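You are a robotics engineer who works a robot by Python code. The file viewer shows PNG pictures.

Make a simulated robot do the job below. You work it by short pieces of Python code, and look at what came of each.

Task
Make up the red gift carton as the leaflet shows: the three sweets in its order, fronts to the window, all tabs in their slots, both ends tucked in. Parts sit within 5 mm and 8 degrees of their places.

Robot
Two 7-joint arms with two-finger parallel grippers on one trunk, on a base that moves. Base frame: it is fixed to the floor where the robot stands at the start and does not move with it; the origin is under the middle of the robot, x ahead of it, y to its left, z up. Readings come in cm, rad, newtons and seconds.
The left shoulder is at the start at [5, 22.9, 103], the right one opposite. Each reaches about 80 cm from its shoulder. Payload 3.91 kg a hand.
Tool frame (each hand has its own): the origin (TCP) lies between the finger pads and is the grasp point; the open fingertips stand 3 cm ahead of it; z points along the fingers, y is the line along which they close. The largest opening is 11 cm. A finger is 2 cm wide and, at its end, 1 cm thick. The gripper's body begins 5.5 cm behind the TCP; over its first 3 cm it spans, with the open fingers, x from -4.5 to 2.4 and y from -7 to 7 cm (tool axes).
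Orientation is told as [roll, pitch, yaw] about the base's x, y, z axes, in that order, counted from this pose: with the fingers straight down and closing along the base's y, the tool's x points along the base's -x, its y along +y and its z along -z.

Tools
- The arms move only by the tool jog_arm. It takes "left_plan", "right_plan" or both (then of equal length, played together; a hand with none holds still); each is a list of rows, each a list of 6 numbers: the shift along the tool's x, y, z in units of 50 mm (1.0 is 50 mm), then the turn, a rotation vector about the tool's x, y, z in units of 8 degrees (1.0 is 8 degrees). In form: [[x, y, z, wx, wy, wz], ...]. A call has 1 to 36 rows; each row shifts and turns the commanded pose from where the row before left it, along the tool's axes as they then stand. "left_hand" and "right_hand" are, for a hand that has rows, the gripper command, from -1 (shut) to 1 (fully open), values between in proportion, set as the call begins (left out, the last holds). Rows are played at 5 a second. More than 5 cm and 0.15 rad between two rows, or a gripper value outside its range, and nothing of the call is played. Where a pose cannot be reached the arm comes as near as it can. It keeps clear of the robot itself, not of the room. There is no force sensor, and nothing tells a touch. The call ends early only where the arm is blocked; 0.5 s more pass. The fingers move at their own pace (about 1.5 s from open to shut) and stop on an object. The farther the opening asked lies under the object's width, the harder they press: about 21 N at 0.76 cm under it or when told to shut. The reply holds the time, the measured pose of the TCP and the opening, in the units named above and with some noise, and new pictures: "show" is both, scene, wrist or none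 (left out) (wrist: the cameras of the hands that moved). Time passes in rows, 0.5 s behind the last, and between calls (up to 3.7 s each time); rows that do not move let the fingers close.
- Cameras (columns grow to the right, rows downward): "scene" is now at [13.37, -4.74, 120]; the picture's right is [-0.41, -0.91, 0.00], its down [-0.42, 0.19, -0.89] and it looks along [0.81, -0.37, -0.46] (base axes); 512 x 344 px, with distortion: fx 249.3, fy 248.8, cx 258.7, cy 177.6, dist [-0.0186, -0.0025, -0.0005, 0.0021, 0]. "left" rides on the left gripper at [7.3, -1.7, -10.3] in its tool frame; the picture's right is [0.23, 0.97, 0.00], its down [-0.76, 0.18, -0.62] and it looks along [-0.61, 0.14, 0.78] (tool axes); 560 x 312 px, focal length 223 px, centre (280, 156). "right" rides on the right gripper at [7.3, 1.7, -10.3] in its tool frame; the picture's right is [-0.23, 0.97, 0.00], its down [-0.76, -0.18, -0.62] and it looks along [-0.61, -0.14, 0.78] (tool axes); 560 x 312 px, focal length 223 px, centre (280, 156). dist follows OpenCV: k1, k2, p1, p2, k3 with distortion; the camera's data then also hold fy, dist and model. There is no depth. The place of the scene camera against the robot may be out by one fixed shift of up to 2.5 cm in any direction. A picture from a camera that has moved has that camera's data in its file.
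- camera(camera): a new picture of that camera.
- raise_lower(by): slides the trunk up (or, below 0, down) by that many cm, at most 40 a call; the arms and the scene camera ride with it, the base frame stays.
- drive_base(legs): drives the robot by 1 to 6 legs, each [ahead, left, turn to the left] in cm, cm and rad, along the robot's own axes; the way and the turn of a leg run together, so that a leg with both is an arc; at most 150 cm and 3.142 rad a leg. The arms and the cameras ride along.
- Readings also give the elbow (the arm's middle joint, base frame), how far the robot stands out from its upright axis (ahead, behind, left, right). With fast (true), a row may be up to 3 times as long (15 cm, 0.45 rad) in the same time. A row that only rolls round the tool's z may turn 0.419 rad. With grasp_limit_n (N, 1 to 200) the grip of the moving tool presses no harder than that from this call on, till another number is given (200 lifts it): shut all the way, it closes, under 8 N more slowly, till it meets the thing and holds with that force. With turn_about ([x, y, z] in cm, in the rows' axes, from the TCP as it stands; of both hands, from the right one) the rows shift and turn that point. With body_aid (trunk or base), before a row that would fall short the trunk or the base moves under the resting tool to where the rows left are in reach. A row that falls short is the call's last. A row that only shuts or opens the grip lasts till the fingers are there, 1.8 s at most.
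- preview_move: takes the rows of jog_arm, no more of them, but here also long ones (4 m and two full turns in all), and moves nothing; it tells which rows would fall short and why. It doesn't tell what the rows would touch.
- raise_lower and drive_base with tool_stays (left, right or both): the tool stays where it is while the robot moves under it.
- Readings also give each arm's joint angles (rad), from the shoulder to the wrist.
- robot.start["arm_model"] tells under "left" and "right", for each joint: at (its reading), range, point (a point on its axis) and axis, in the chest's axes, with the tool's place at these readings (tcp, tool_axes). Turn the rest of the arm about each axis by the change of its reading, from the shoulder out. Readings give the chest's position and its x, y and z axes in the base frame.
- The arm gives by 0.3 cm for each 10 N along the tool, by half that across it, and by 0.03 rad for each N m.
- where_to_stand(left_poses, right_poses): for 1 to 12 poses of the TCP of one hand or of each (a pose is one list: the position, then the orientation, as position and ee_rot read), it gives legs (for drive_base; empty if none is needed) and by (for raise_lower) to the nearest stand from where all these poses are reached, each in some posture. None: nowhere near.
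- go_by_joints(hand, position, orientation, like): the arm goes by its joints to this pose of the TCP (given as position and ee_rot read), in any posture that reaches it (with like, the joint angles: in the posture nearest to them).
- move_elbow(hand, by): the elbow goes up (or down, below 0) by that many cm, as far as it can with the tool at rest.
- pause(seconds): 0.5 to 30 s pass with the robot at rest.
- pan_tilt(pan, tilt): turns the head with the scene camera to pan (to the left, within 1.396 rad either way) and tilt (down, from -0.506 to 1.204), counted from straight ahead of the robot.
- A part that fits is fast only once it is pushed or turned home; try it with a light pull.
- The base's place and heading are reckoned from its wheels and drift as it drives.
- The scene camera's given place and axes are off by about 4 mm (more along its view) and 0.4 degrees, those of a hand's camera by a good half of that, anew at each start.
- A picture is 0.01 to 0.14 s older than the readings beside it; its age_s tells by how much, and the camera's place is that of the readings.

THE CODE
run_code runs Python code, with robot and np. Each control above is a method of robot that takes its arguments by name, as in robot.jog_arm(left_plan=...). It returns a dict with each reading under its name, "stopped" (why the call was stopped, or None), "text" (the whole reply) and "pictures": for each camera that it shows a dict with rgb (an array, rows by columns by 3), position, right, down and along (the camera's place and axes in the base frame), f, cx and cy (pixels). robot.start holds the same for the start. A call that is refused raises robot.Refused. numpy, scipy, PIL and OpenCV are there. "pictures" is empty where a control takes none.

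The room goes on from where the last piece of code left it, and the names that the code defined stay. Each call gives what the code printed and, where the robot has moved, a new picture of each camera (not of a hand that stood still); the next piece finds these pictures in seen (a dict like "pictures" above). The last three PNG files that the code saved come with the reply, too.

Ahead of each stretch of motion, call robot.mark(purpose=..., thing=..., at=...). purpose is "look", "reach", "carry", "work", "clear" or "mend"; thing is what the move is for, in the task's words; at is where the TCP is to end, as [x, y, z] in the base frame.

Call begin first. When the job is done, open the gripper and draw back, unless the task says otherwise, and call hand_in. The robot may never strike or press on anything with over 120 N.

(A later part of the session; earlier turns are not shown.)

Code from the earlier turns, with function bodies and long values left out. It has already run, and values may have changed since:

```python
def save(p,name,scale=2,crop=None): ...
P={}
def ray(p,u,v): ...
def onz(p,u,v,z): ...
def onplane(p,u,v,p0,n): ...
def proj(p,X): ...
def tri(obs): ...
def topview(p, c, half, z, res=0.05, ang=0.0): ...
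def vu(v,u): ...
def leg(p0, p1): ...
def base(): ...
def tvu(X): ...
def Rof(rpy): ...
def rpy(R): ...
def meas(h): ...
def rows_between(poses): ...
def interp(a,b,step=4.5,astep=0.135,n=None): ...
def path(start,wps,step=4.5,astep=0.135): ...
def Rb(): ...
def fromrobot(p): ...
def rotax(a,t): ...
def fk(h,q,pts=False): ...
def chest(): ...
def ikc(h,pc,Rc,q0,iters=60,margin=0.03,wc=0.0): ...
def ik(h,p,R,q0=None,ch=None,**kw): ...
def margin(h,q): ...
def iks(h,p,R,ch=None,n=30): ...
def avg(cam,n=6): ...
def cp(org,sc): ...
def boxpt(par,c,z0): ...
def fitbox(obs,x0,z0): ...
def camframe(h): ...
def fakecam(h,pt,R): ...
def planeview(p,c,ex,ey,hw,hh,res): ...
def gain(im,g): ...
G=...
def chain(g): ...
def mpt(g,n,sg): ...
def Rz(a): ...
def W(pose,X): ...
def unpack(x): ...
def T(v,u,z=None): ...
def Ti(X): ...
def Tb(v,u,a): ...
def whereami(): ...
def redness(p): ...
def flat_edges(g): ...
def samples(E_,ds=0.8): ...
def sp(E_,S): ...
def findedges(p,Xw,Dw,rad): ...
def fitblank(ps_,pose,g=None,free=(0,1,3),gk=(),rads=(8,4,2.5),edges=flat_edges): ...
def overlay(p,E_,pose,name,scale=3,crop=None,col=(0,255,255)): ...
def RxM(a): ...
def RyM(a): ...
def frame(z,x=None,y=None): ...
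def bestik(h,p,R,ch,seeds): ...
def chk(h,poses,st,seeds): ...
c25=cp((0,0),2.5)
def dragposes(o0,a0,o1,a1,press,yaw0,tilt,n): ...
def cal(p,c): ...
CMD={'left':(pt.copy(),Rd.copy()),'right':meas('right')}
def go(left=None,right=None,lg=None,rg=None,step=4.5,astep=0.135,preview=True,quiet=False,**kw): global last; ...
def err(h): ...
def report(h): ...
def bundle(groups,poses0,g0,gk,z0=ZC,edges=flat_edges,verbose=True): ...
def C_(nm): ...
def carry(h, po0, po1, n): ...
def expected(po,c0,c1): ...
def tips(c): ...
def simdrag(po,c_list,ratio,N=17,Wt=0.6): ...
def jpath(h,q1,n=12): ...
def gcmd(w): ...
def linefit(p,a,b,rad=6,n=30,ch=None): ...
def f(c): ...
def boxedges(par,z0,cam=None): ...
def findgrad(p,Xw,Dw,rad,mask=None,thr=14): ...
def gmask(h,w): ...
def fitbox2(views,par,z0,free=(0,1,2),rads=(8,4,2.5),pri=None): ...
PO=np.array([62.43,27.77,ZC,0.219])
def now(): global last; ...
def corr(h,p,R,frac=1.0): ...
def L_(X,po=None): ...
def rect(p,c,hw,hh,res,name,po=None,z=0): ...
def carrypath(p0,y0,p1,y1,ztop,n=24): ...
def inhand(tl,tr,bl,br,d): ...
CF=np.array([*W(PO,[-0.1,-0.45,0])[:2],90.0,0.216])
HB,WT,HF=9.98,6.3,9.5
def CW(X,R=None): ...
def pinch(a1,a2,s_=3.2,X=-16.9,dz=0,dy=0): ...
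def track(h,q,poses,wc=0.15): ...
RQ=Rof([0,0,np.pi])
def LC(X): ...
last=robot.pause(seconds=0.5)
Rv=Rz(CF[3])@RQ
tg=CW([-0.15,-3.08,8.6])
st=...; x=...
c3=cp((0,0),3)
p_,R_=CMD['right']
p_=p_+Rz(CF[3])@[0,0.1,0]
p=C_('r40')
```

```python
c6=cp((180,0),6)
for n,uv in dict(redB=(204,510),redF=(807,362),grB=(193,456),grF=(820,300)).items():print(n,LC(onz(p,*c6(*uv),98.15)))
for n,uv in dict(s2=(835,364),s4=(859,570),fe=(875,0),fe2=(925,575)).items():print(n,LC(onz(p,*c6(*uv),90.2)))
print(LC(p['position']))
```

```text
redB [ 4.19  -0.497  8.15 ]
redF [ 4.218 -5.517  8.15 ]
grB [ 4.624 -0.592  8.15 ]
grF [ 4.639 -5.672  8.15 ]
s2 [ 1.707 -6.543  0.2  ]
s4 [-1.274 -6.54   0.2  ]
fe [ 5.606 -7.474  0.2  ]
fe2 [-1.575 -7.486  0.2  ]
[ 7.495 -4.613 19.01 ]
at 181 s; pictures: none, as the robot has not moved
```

```python
p_,R_=CMD['right']
robot.mark(purpose='clear',thing='dark red sweet',at=CW([0,-21,17]).tolist())
go(right=[(p_,R_)],rg=gcmd(7.0),preview=False)
Rw=Rz(CF[3])@RxM(0.55)@RQ;pw=CW([-1,-19.5,15])-Rw@[0,0,3]
go(right=[(p_+[0,0,4],R_),(p_+Rz(CF[3])@[0,-5,7],Rz(CF[3])@RxM(0.15)@RQ),(pw,Rw)],preview=True)
P['r41']=avg('right',3);P['s41']=avg('scene',3);save(P['r41'],'a.png',2.5)
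pre=pinch(0,0,X=-25,dz=4)
q,e,a=ik('left',*pre,[-0.03,1.01,-0.95,2.02,-1.66,-0.64,0.74],wc=0.1);print(q,e,a)
print(jpath('left',q).round(0))
```

```text
right at [63.11 24.46 98.76] err [-0.125  0.025  0.16 ] [-0.003  0.003 -0.   ] grip 7.01 q [ 1.51  0.36 -1.6   1.4  -1.62  1.51  1.52]
right at [ 65.91   6.57 108.04] err [-0.059  0.054  0.482] [ 0.001 -0.002 -0.002] grip 7.01 q [ 1.42  1.27 -1.31  2.11 -1.4   1.16  1.28]
[-0.068  1.142 -0.935  2.188 -1.556 -0.687  0.658] 0.0007883809700633084 5.168208402518074e-06
[[ 38.  45. 107.  24.  40. 124.  -5.  46. 121.]
 [ 40.  42. 105.  26.  40. 122.  -4.  47. 122.]
 [ 41.  38. 103.  27.  39. 120.  -2.  48. 122.]
 [ 43.  35. 102.  27.  39. 117.  -1.  48. 121.]
 [ 44.  31. 101.  28.  38. 114.   0.  48. 120.]
 [ 45.  29. 100.  28.  37. 111.   1.  48. 119.]
 [ 45.  26. 100.  28.  36. 108.   2.  48. 117.]
 [ 46.  25.  99.  27.  35. 105.   2.  48. 115.]
 [ 46.  25.  99.  26.  34. 102.   1.  47. 113.]
 [ 45.  25.  98.  25.  33.  99.   0.  46. 111.]
 [ 44.  27.  96.  23.  31.  97.  -1.  45. 109.]
 [ 42.  29.  94.  20.  29.  94.  -3.  43. 107.]]
at 184 s; pictures: scene, right, a.png
```

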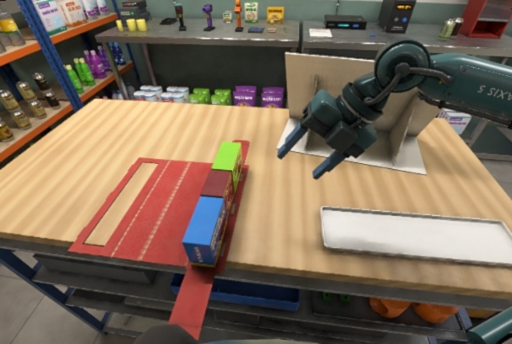

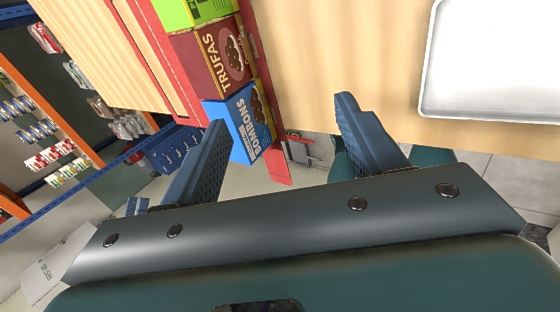

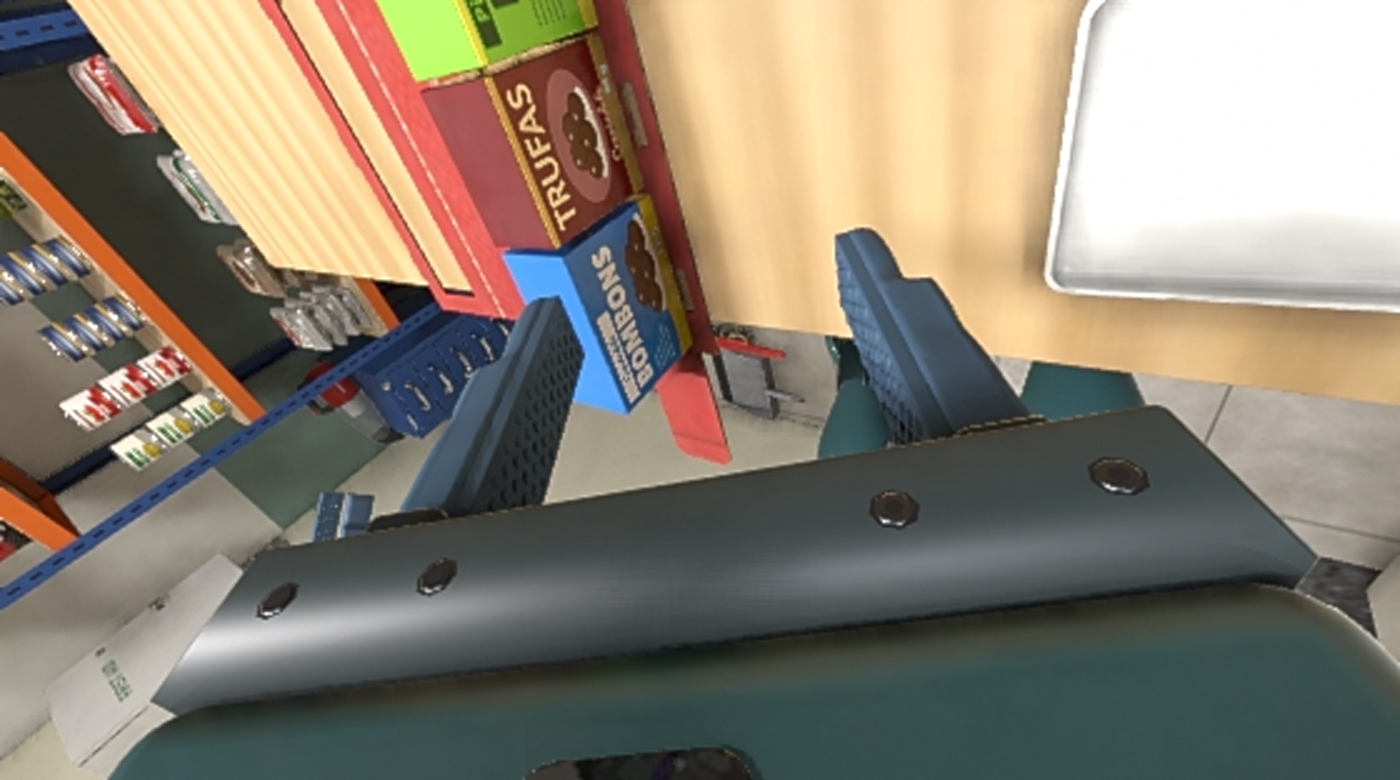

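```python
robot.mark(purpose='reach',thing='top panel of the carton',at=pinch(0,0)[0].tolist())
last=robot.go_by_joints(hand='left',position=pre[0].tolist(),orientation=rpy(pre[1]).tolist(),like=q.tolist());CMD['left']=pre;report('left')
P['l42']=avg('left',3);P['s42']=avg('scene',3);save(P['l42'],'a.png',2.5)
seq=[pinch(0,0,X=-20),pinch(0,0)]+[pinch(a,0) for a in np.linspace(0,np.pi/2,5)[1:]]+[pinch(np.pi/2,a) for a in np.linspace(0,np.pi/2,5)[1:]]
print(robot.preview_move(left_plan=rows_between([CMD['left']]+seq))['text'])
```

```text
left at [35.2  34.82 94.08] err [ 0.014 -0.005 -0.04 ] [ 0.001 -0.005 -0.001] grip 10.99 q [-0.08  1.14 -0.92  2.19 -1.56 -0.68  0.66]
every row is in reach
at 188 s; pictures: scene, left, a.png
```

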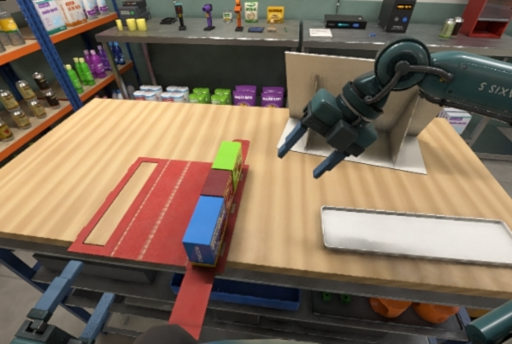

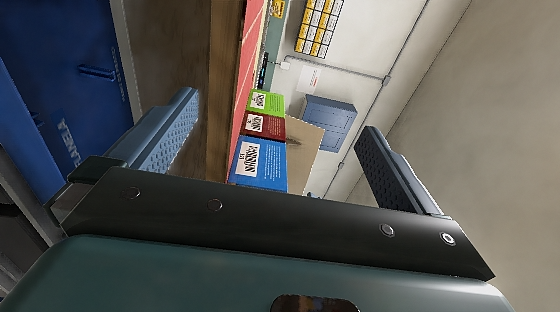

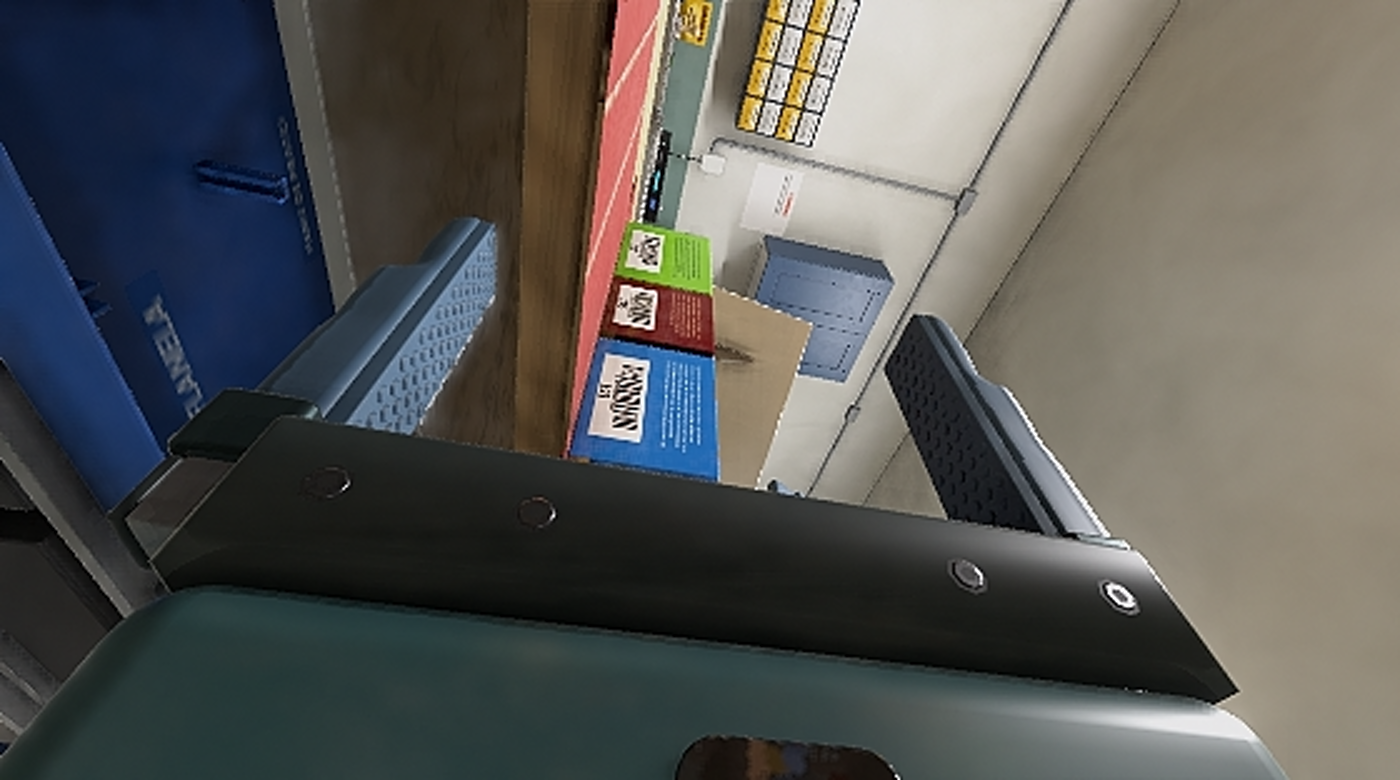

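```python
p=C_('l42');save(p,'a.png',7,(205,0,300,190))
Xax=Rz(CF[3])[:,0]
for uv in((616,0),(607,70),(602,115),(590,220),(583,292),(566,455)):print(LC(onplane(p,*c25(*uv),CW([-15.72,0,0]),Xax)))
print(fitblank([C_('s42')],PO,rads=(4,2.5))[::2],LC(p['position']))
```

```text
[-15.72   18.765   0.418]
[-15.72   16.957   0.386]
[-15.72   15.664   0.387]
[-15.72   12.121   0.378]
[-15.72    9.162   0.417]
[-15.72   -0.04    0.485]
(array([62.452, 27.668, 90.25 ,  0.213]), (174, 0.2044293230983497)) [-35.116  20.483   2.47 ]
at 188 s; pictures: a.png
```

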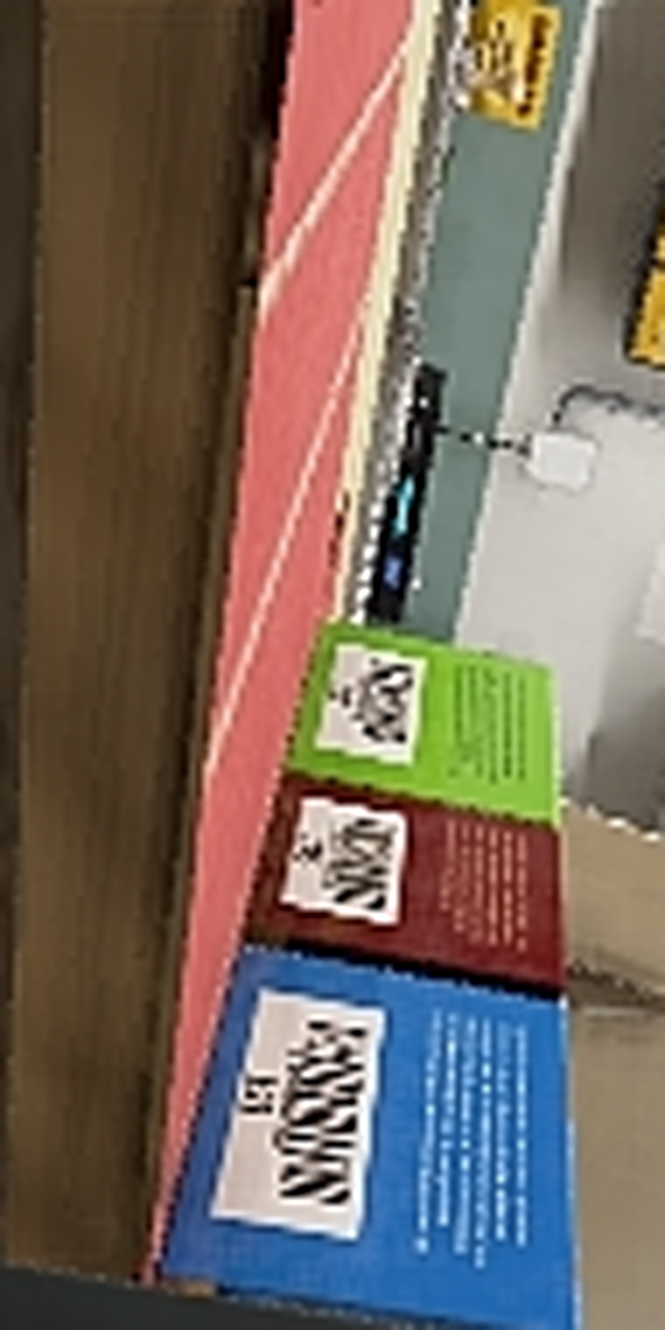

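```python
ZM=0.17
go(left=[pinch(0,0,X=-20.5),pinch(0,0)+(1.2,)],lg=gcmd(3.0),step=1.8);print(LC(meas('left')[0]))
P['l43']=avg('left',2);save(P['l43'],'a.png',4,(170,0,420,200))
```

```text
left at [43.21 36.65 90.13] err [ 0.112  0.089 -0.04 ] [-0.002 -0.002 -0.   ] grip 2.97 q [ 0.1   0.86 -0.93  1.92 -1.55 -0.52  0.63]
[-16.772  13.243   0.13 ]
at 190 s; pictures: scene, left, a.png
```

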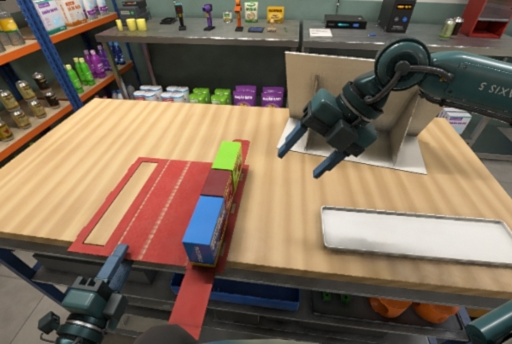

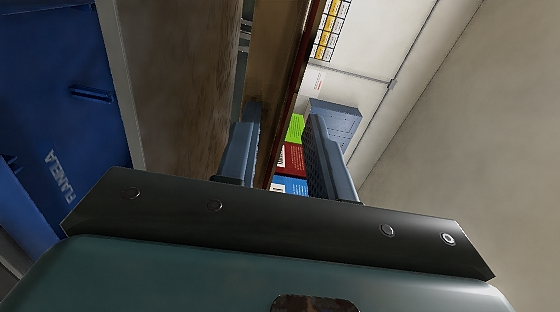

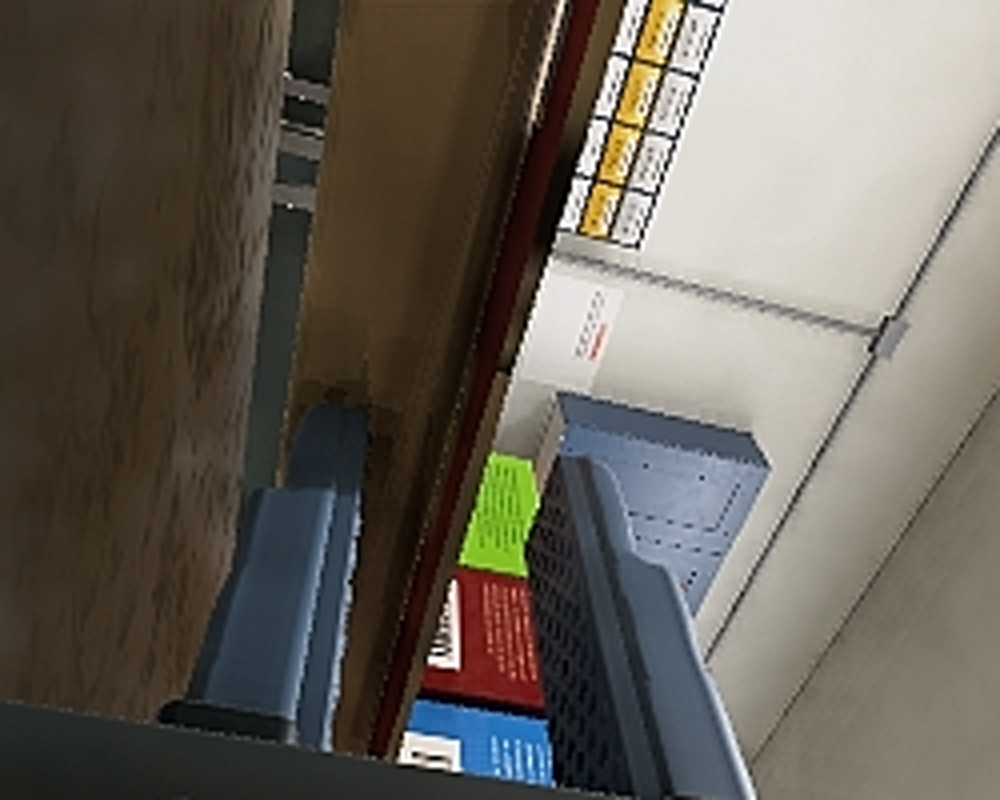

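```python
c4=cp((170,0),4);p=C_('l43')
for uv in((515,372),(499,369),(625,0),(601,0),(404,735),(392,745)):print(LC(onplane(p,*c4(*uv),CW([-15.72,0,0]),Xax)))
go(left=[pinch(0,0)],lg=-1,preview=False);print(LC(meas('left')[0]))
P['l44']=avg('left',2)
robot.mark(purpose='work',thing='back panel of the carton',at=pinch(np.pi/2,0)[0].tolist())
go(left=[pinch(a,0) for a in np.deg2rad([4,9,14,19,25])],preview=False);print(LC(meas('left')[0]))
P['l45']=avg('left',2);P['s45']=avg('scene',3);P['r45']=avg('right',2)
def cedges(a1,a2,a3,bp=0,bm=0,cp_=0,cm=0):
    g=dict(G);g.update(hb=HB,wt=WT,hf=HF,wb=7.47,fy0=-0.25,fy1=-5.9,w0=G['w0']-0.24,w1=G['w1']-0.24,a1=a1,a2=a2,a3=a3,bp=bp,bm=bm,cp=cp_,cm=cm,L=31.5)
    E_=flat_edges(g);E_+=[(mpt(g,n,1),mpt(g,n,-1)) for n in('h0','h1','h2')]
    for sg in(1,-1):E_+=[(mpt(g,'bf',sg),mpt(g,'rb',sg)),(mpt(g,'tf',sg),mpt(g,'tb',sg))]
    return [(a+[0,0,0.2],b+[0,0,0.2]) for a,b in E_]
overlay(C_('s45'),cedges(np.deg2rad(25),0,0),CF,'a.png',4,(30,90,330,344));overlay(C_('r45'),cedges(np.deg2rad(25),0,0),CF,'b.png',4,(100,0,380,220))
```

```text
[-15.72   15.999   0.52 ]
[-15.72   15.991   0.305]
[-15.72   20.106   0.514]
[-15.72   20.05    0.273]
[-15.72    9.038   0.467]
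[-15.72    8.738   0.308]
left at [43.23 36.64 90.15] err [ 0.132  0.079 -0.02 ] [-0.    -0.004 -0.001] grip 0.21 q [ 0.1   0.86 -0.93  1.92 -1.55 -0.52  0.63]
[-16.754  13.229   0.15 ]
left at [43.46 35.33 95.61] err [ 0.097 -0.025 -0.13 ] [0.003 0.002 0.008] grip 0.2 q [ 0.15  0.92 -0.94  2.12 -1.19 -0.55 -0.14]
[-16.81  11.9    5.61]
at 192 s; pictures: scene, left, a.png, b.png
```

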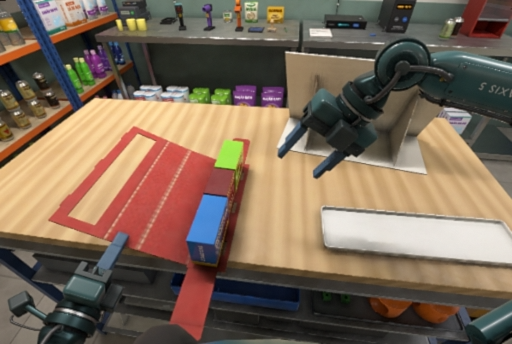

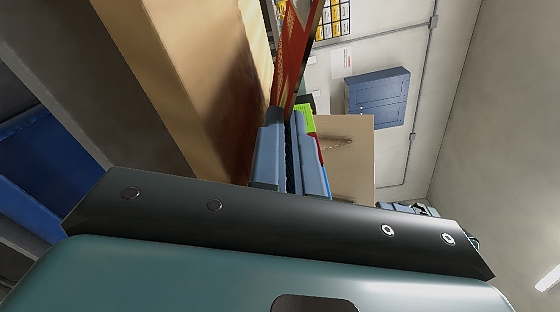

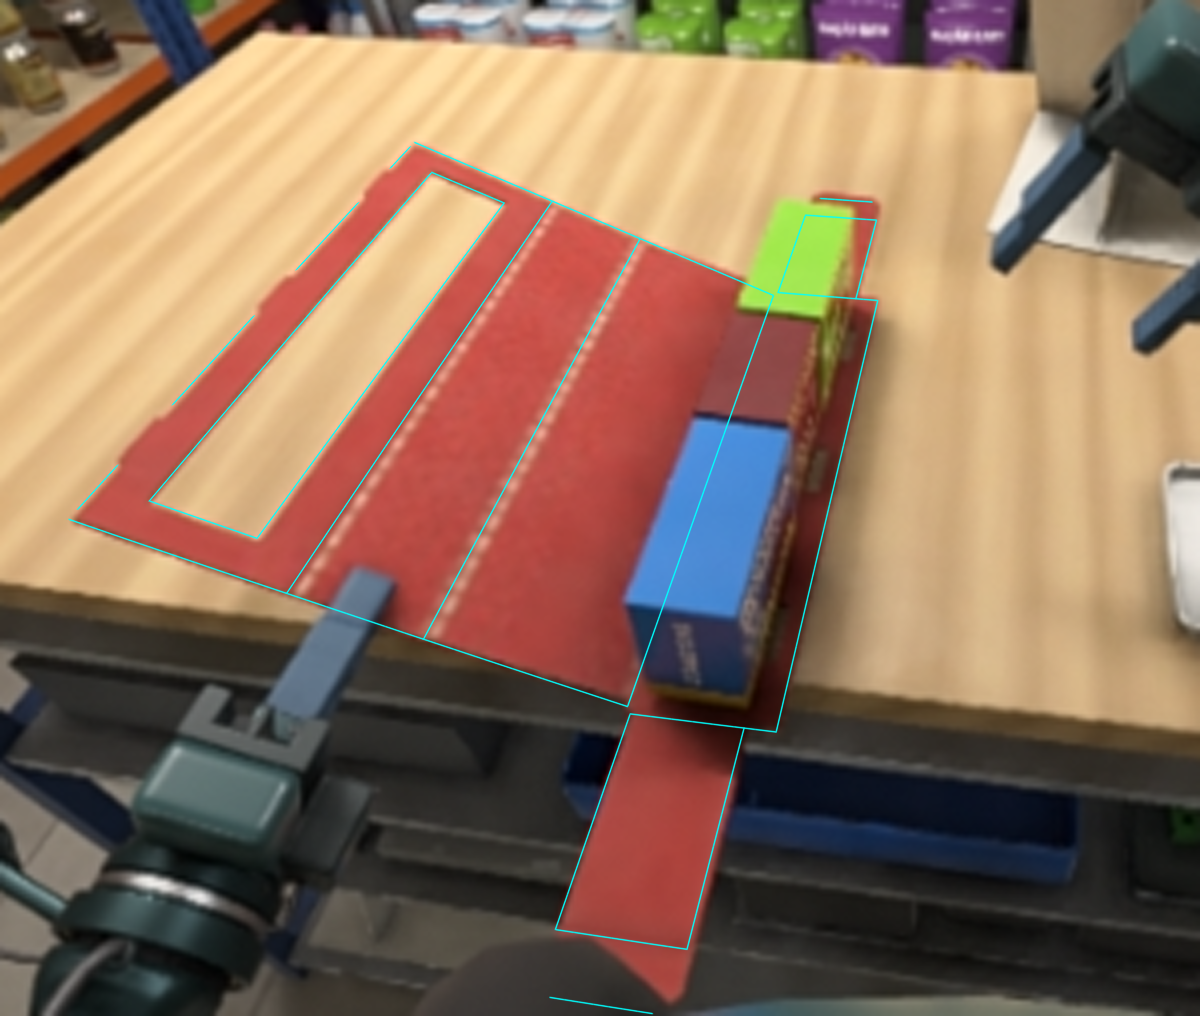

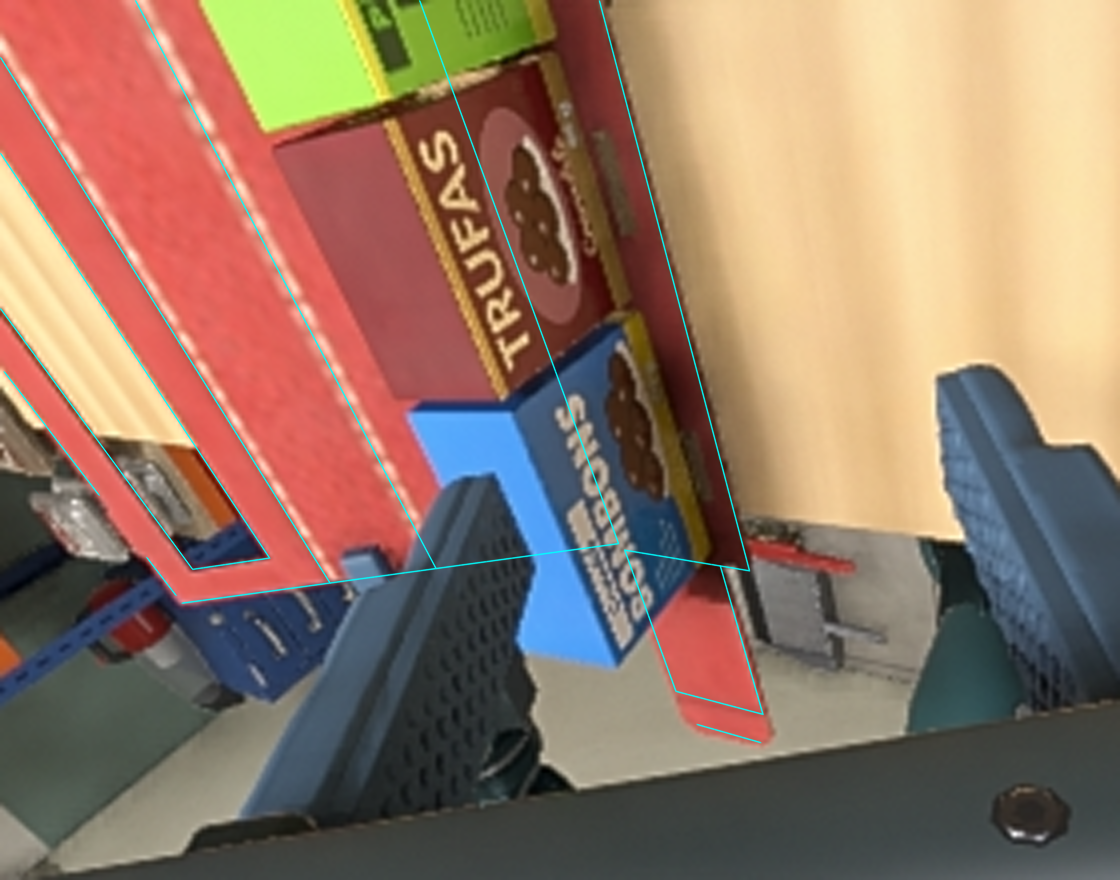

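```python
a=P['s42']['rgb'][130:300,160:270];b=P['s45']['rgb'][130:300,160:270]
save(np.hstack([a,b]),'a.png',6)
a=P['r41']['rgb'][0:200,150:320];b=P['r45']['rgb'][0:200,150:320]
save(np.hstack([a,b]),'b.png',4)
print(P['r41']['position']-P['r45']['position'],P['s42']['position']-P['s45']['position'])
```

```text
[-0.15 -0.03 -0.07] [ 0.01 -0.01  0.  ]
at 192 s; pictures: a.png, b.png
```

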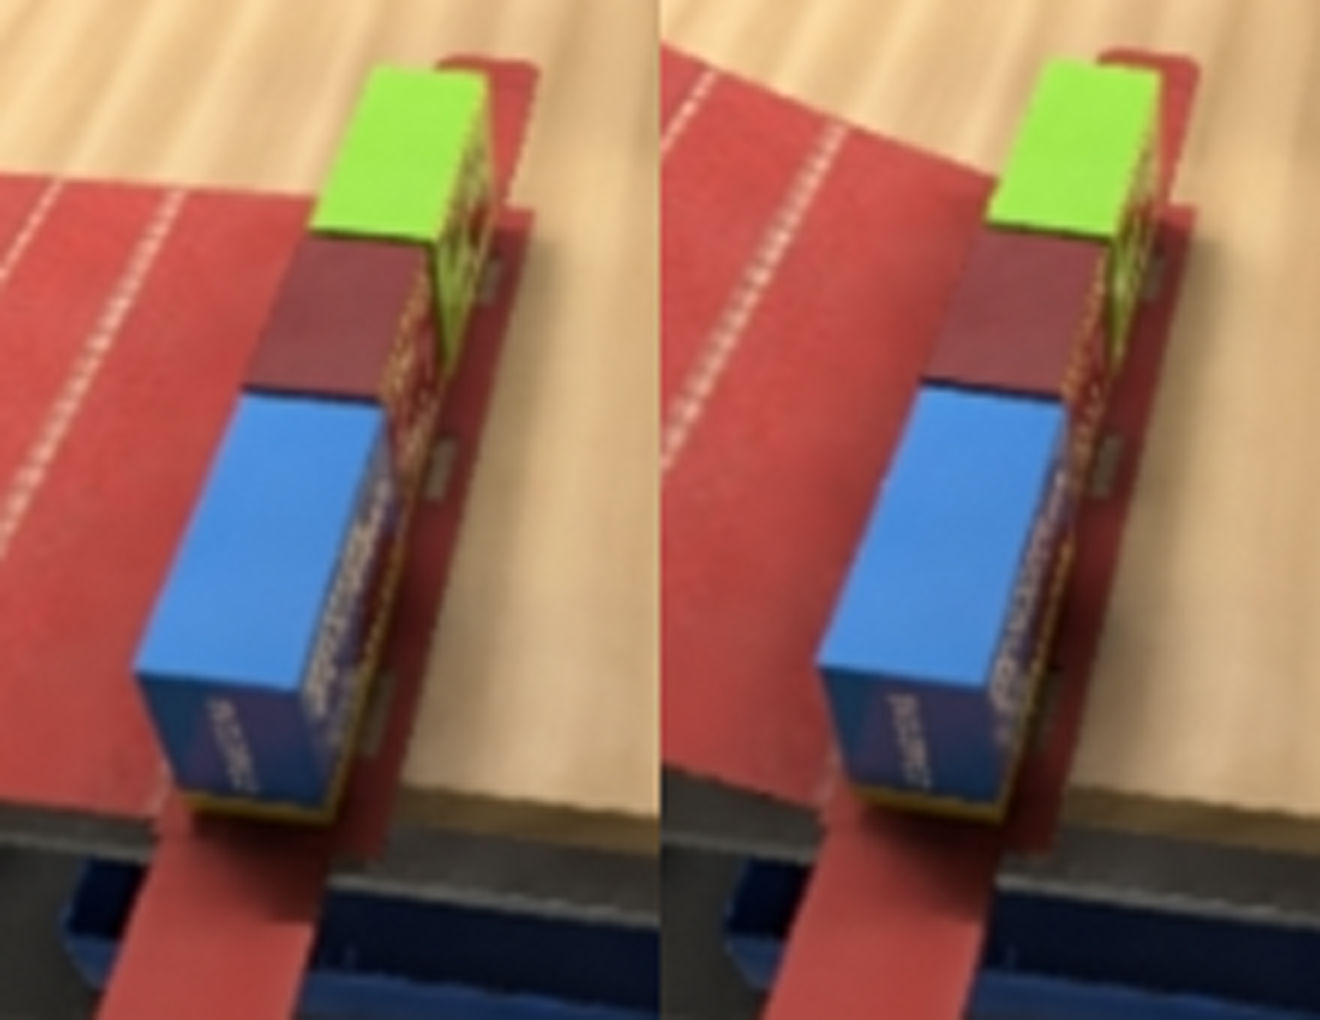

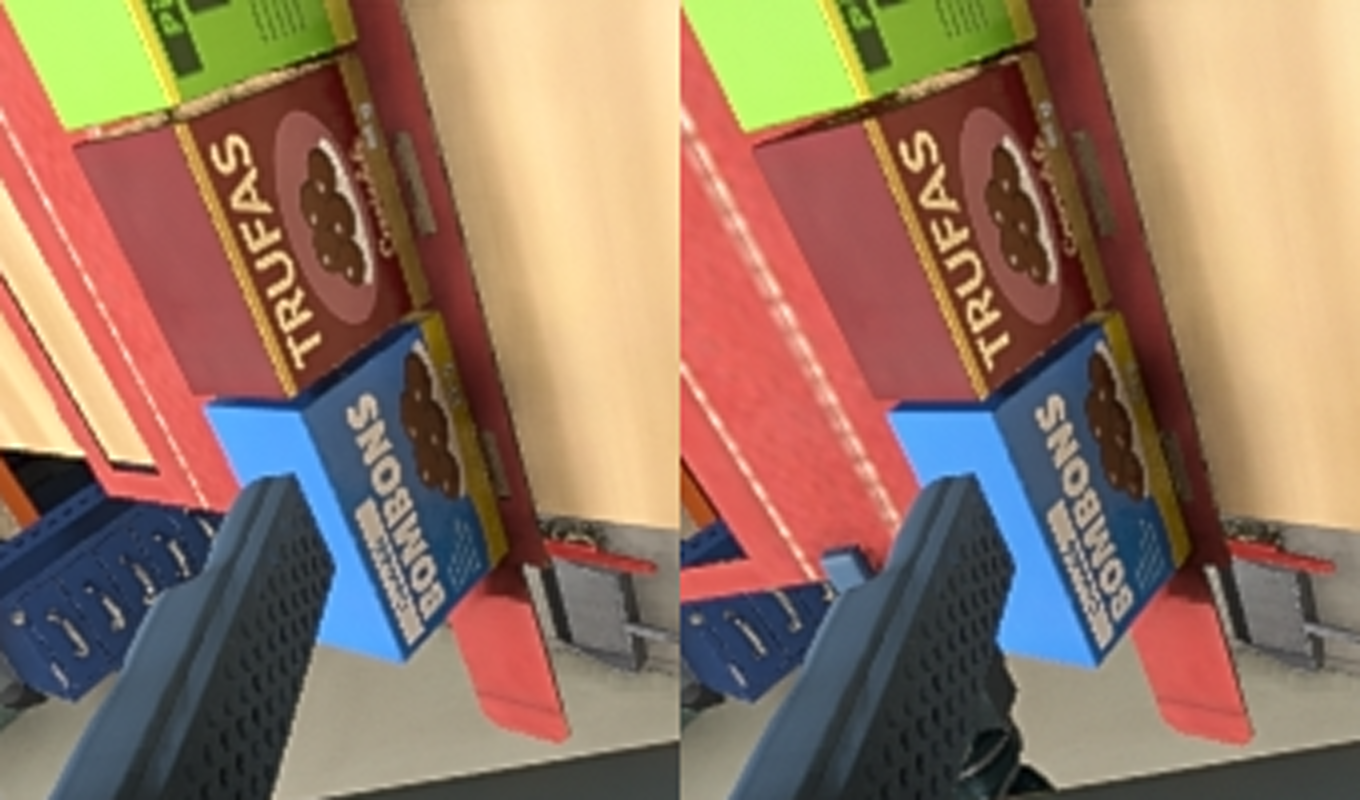

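```python
D2=np.deg2rad
wp=[pinch(D2(a),D2(b),dy=-0.15*min(1,b/40)) for a,b in((25,7),(26,20),(28,40),(30,60),(32,80),(34,104))]
print(robot.preview_move(left_plan=rows_between([CMD['left']]+wp+[pinch(D2(60),D2(97)),pinch(D2(90),D2(90))]))['text'])
robot.mark(purpose='work',thing='top panel of the carton',at=wp[-1][0].tolist())
go(left=wp,astep=0.11);print(LC(meas('left')[0]))
P['l46']=avg('left',2);P['s46']=avg('scene',3);P['r46']=avg('right',2)
overlay(C_('s46'),cedges(D2(34),D2(104),0),CF,'a.png',4,(30,60,330,344));overlay(C_('r46'),cedges(D2(34),D2(104),0),CF,'b.png',4,(100,0,380,220))
save(np.hstack([P[n]['rgb'][130:300,160:270] for n in('s42','s46')]),'c.png',6)
```

```text
every row is in reach
left at [44.54 29.23 97.83] err [-0.151 -0.069 -0.062] [ 0.003  0.001 -0.001] grip 0.15 q [ 0.48  0.89 -1.38  2.23 -1.04 -0.87 -2.25]
[-17.063   5.711   7.83 ]
at 197 s; pictures: scene, left, a.png, b.png, c.png
```

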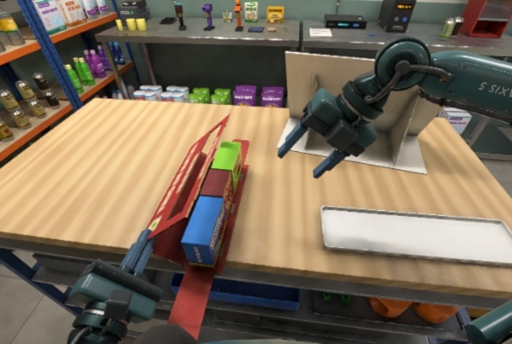

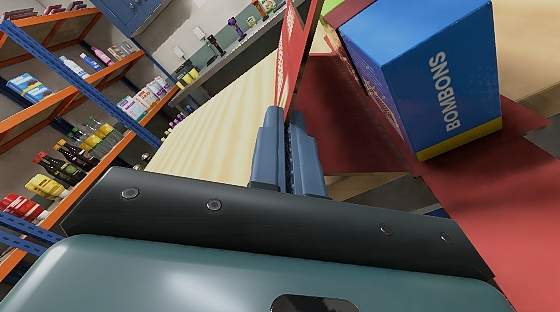

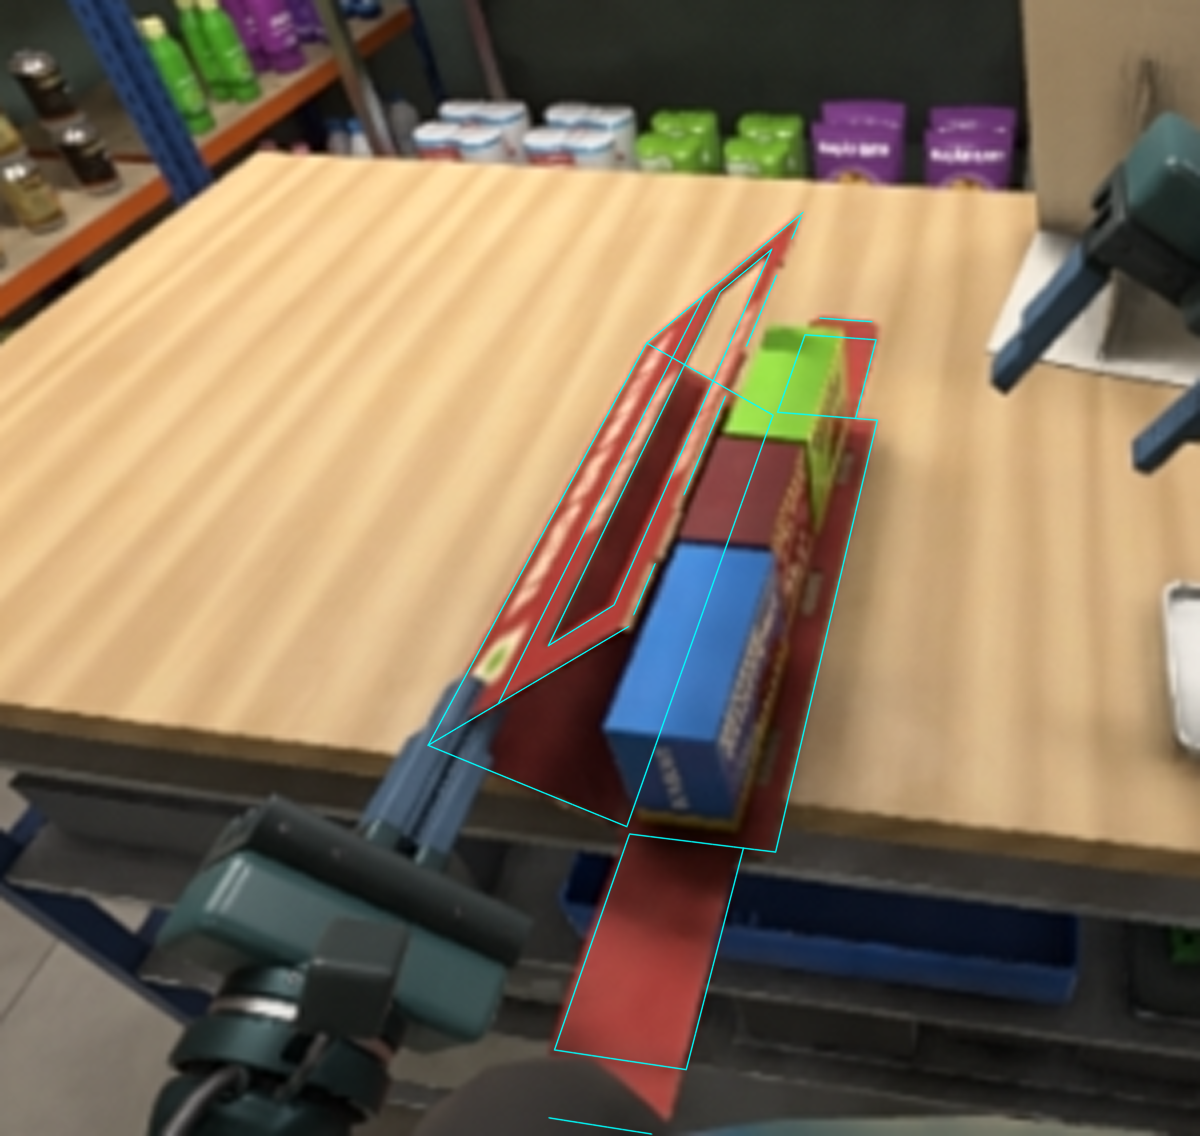

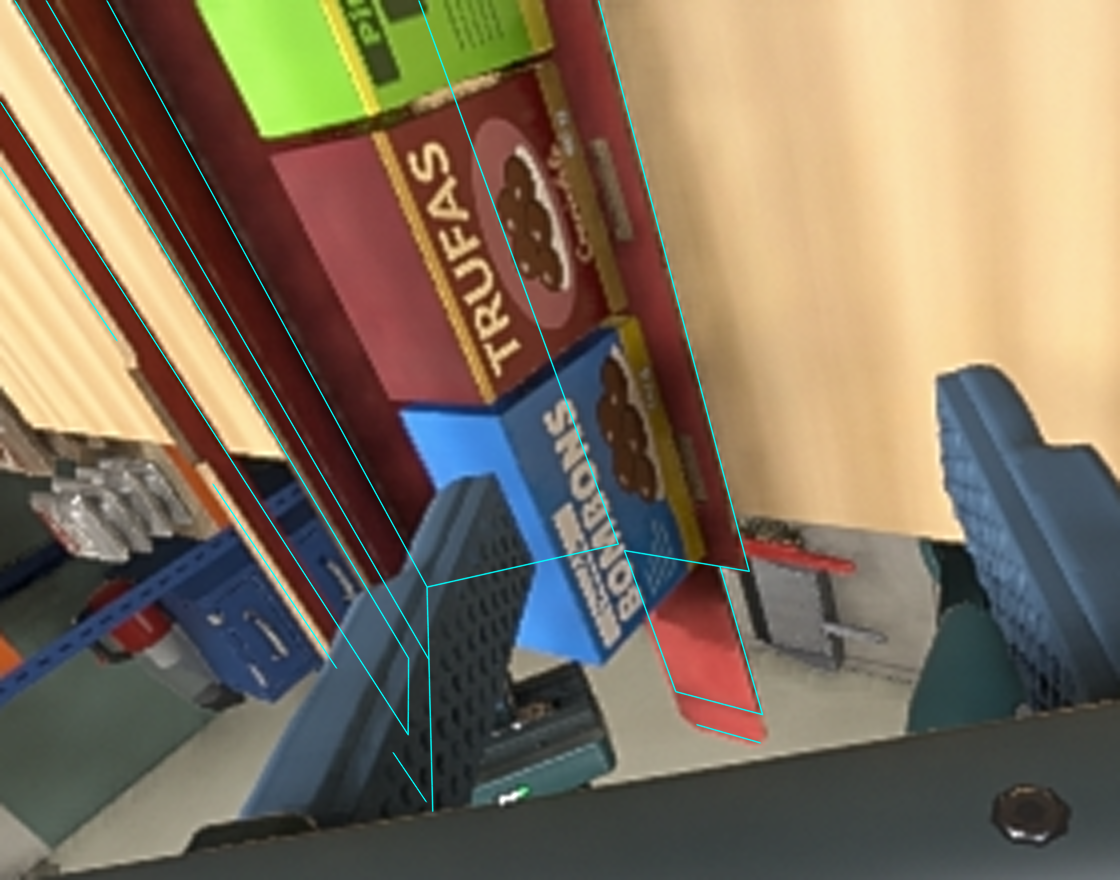

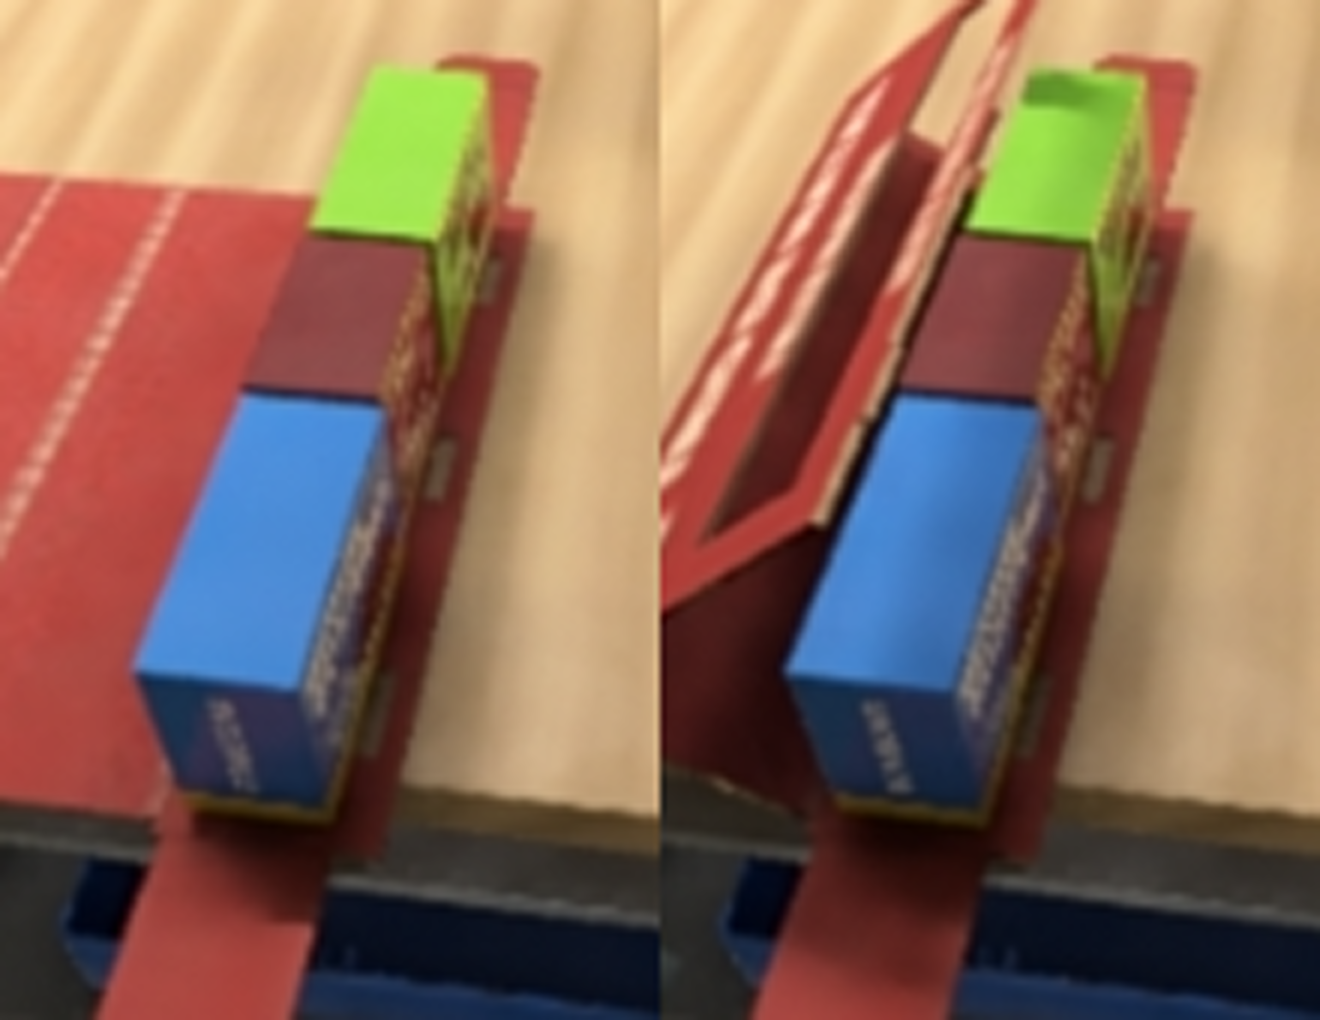

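```python
wp=[pinch(D2(a),D2(104),dy=0.05,dz=-0.03) for a in(40,46,52,58,65)]
robot.mark(purpose='work',thing='back panel of the carton',at=pinch(D2(90),D2(90))[0].tolist())
go(left=wp,astep=0.11);print(LC(meas('left')[0]),LC(wp[-1][0]))
P['l47']=avg('left',2);P['s47']=avg('scene',3);P['r47']=avg('right',2)
overlay(C_('s47'),cedges(D2(65),D2(104),0),CF,'a.png',4,(90,60,390,344));overlay(C_('r47'),cedges(D2(65),D2(104),0),CF,'b.png',4,(100,0,380,220))
overlay(C_('l47'),cedges(D2(65),D2(104),0),CF,'c.png',2.5)
```

```text
left at [45.64 24.95 99.84] err [-0.041  0.163  0.044] [ 0.001 -0.001  0.002] grip 0.19 q [ 0.59  0.77 -1.52  2.29 -0.96 -1.04 -2.93]
[-16.906   1.294   9.84 ] [-16.9     1.127   9.796]
at 199 s; pictures: scene, left, a.png, b.png, c.png
```

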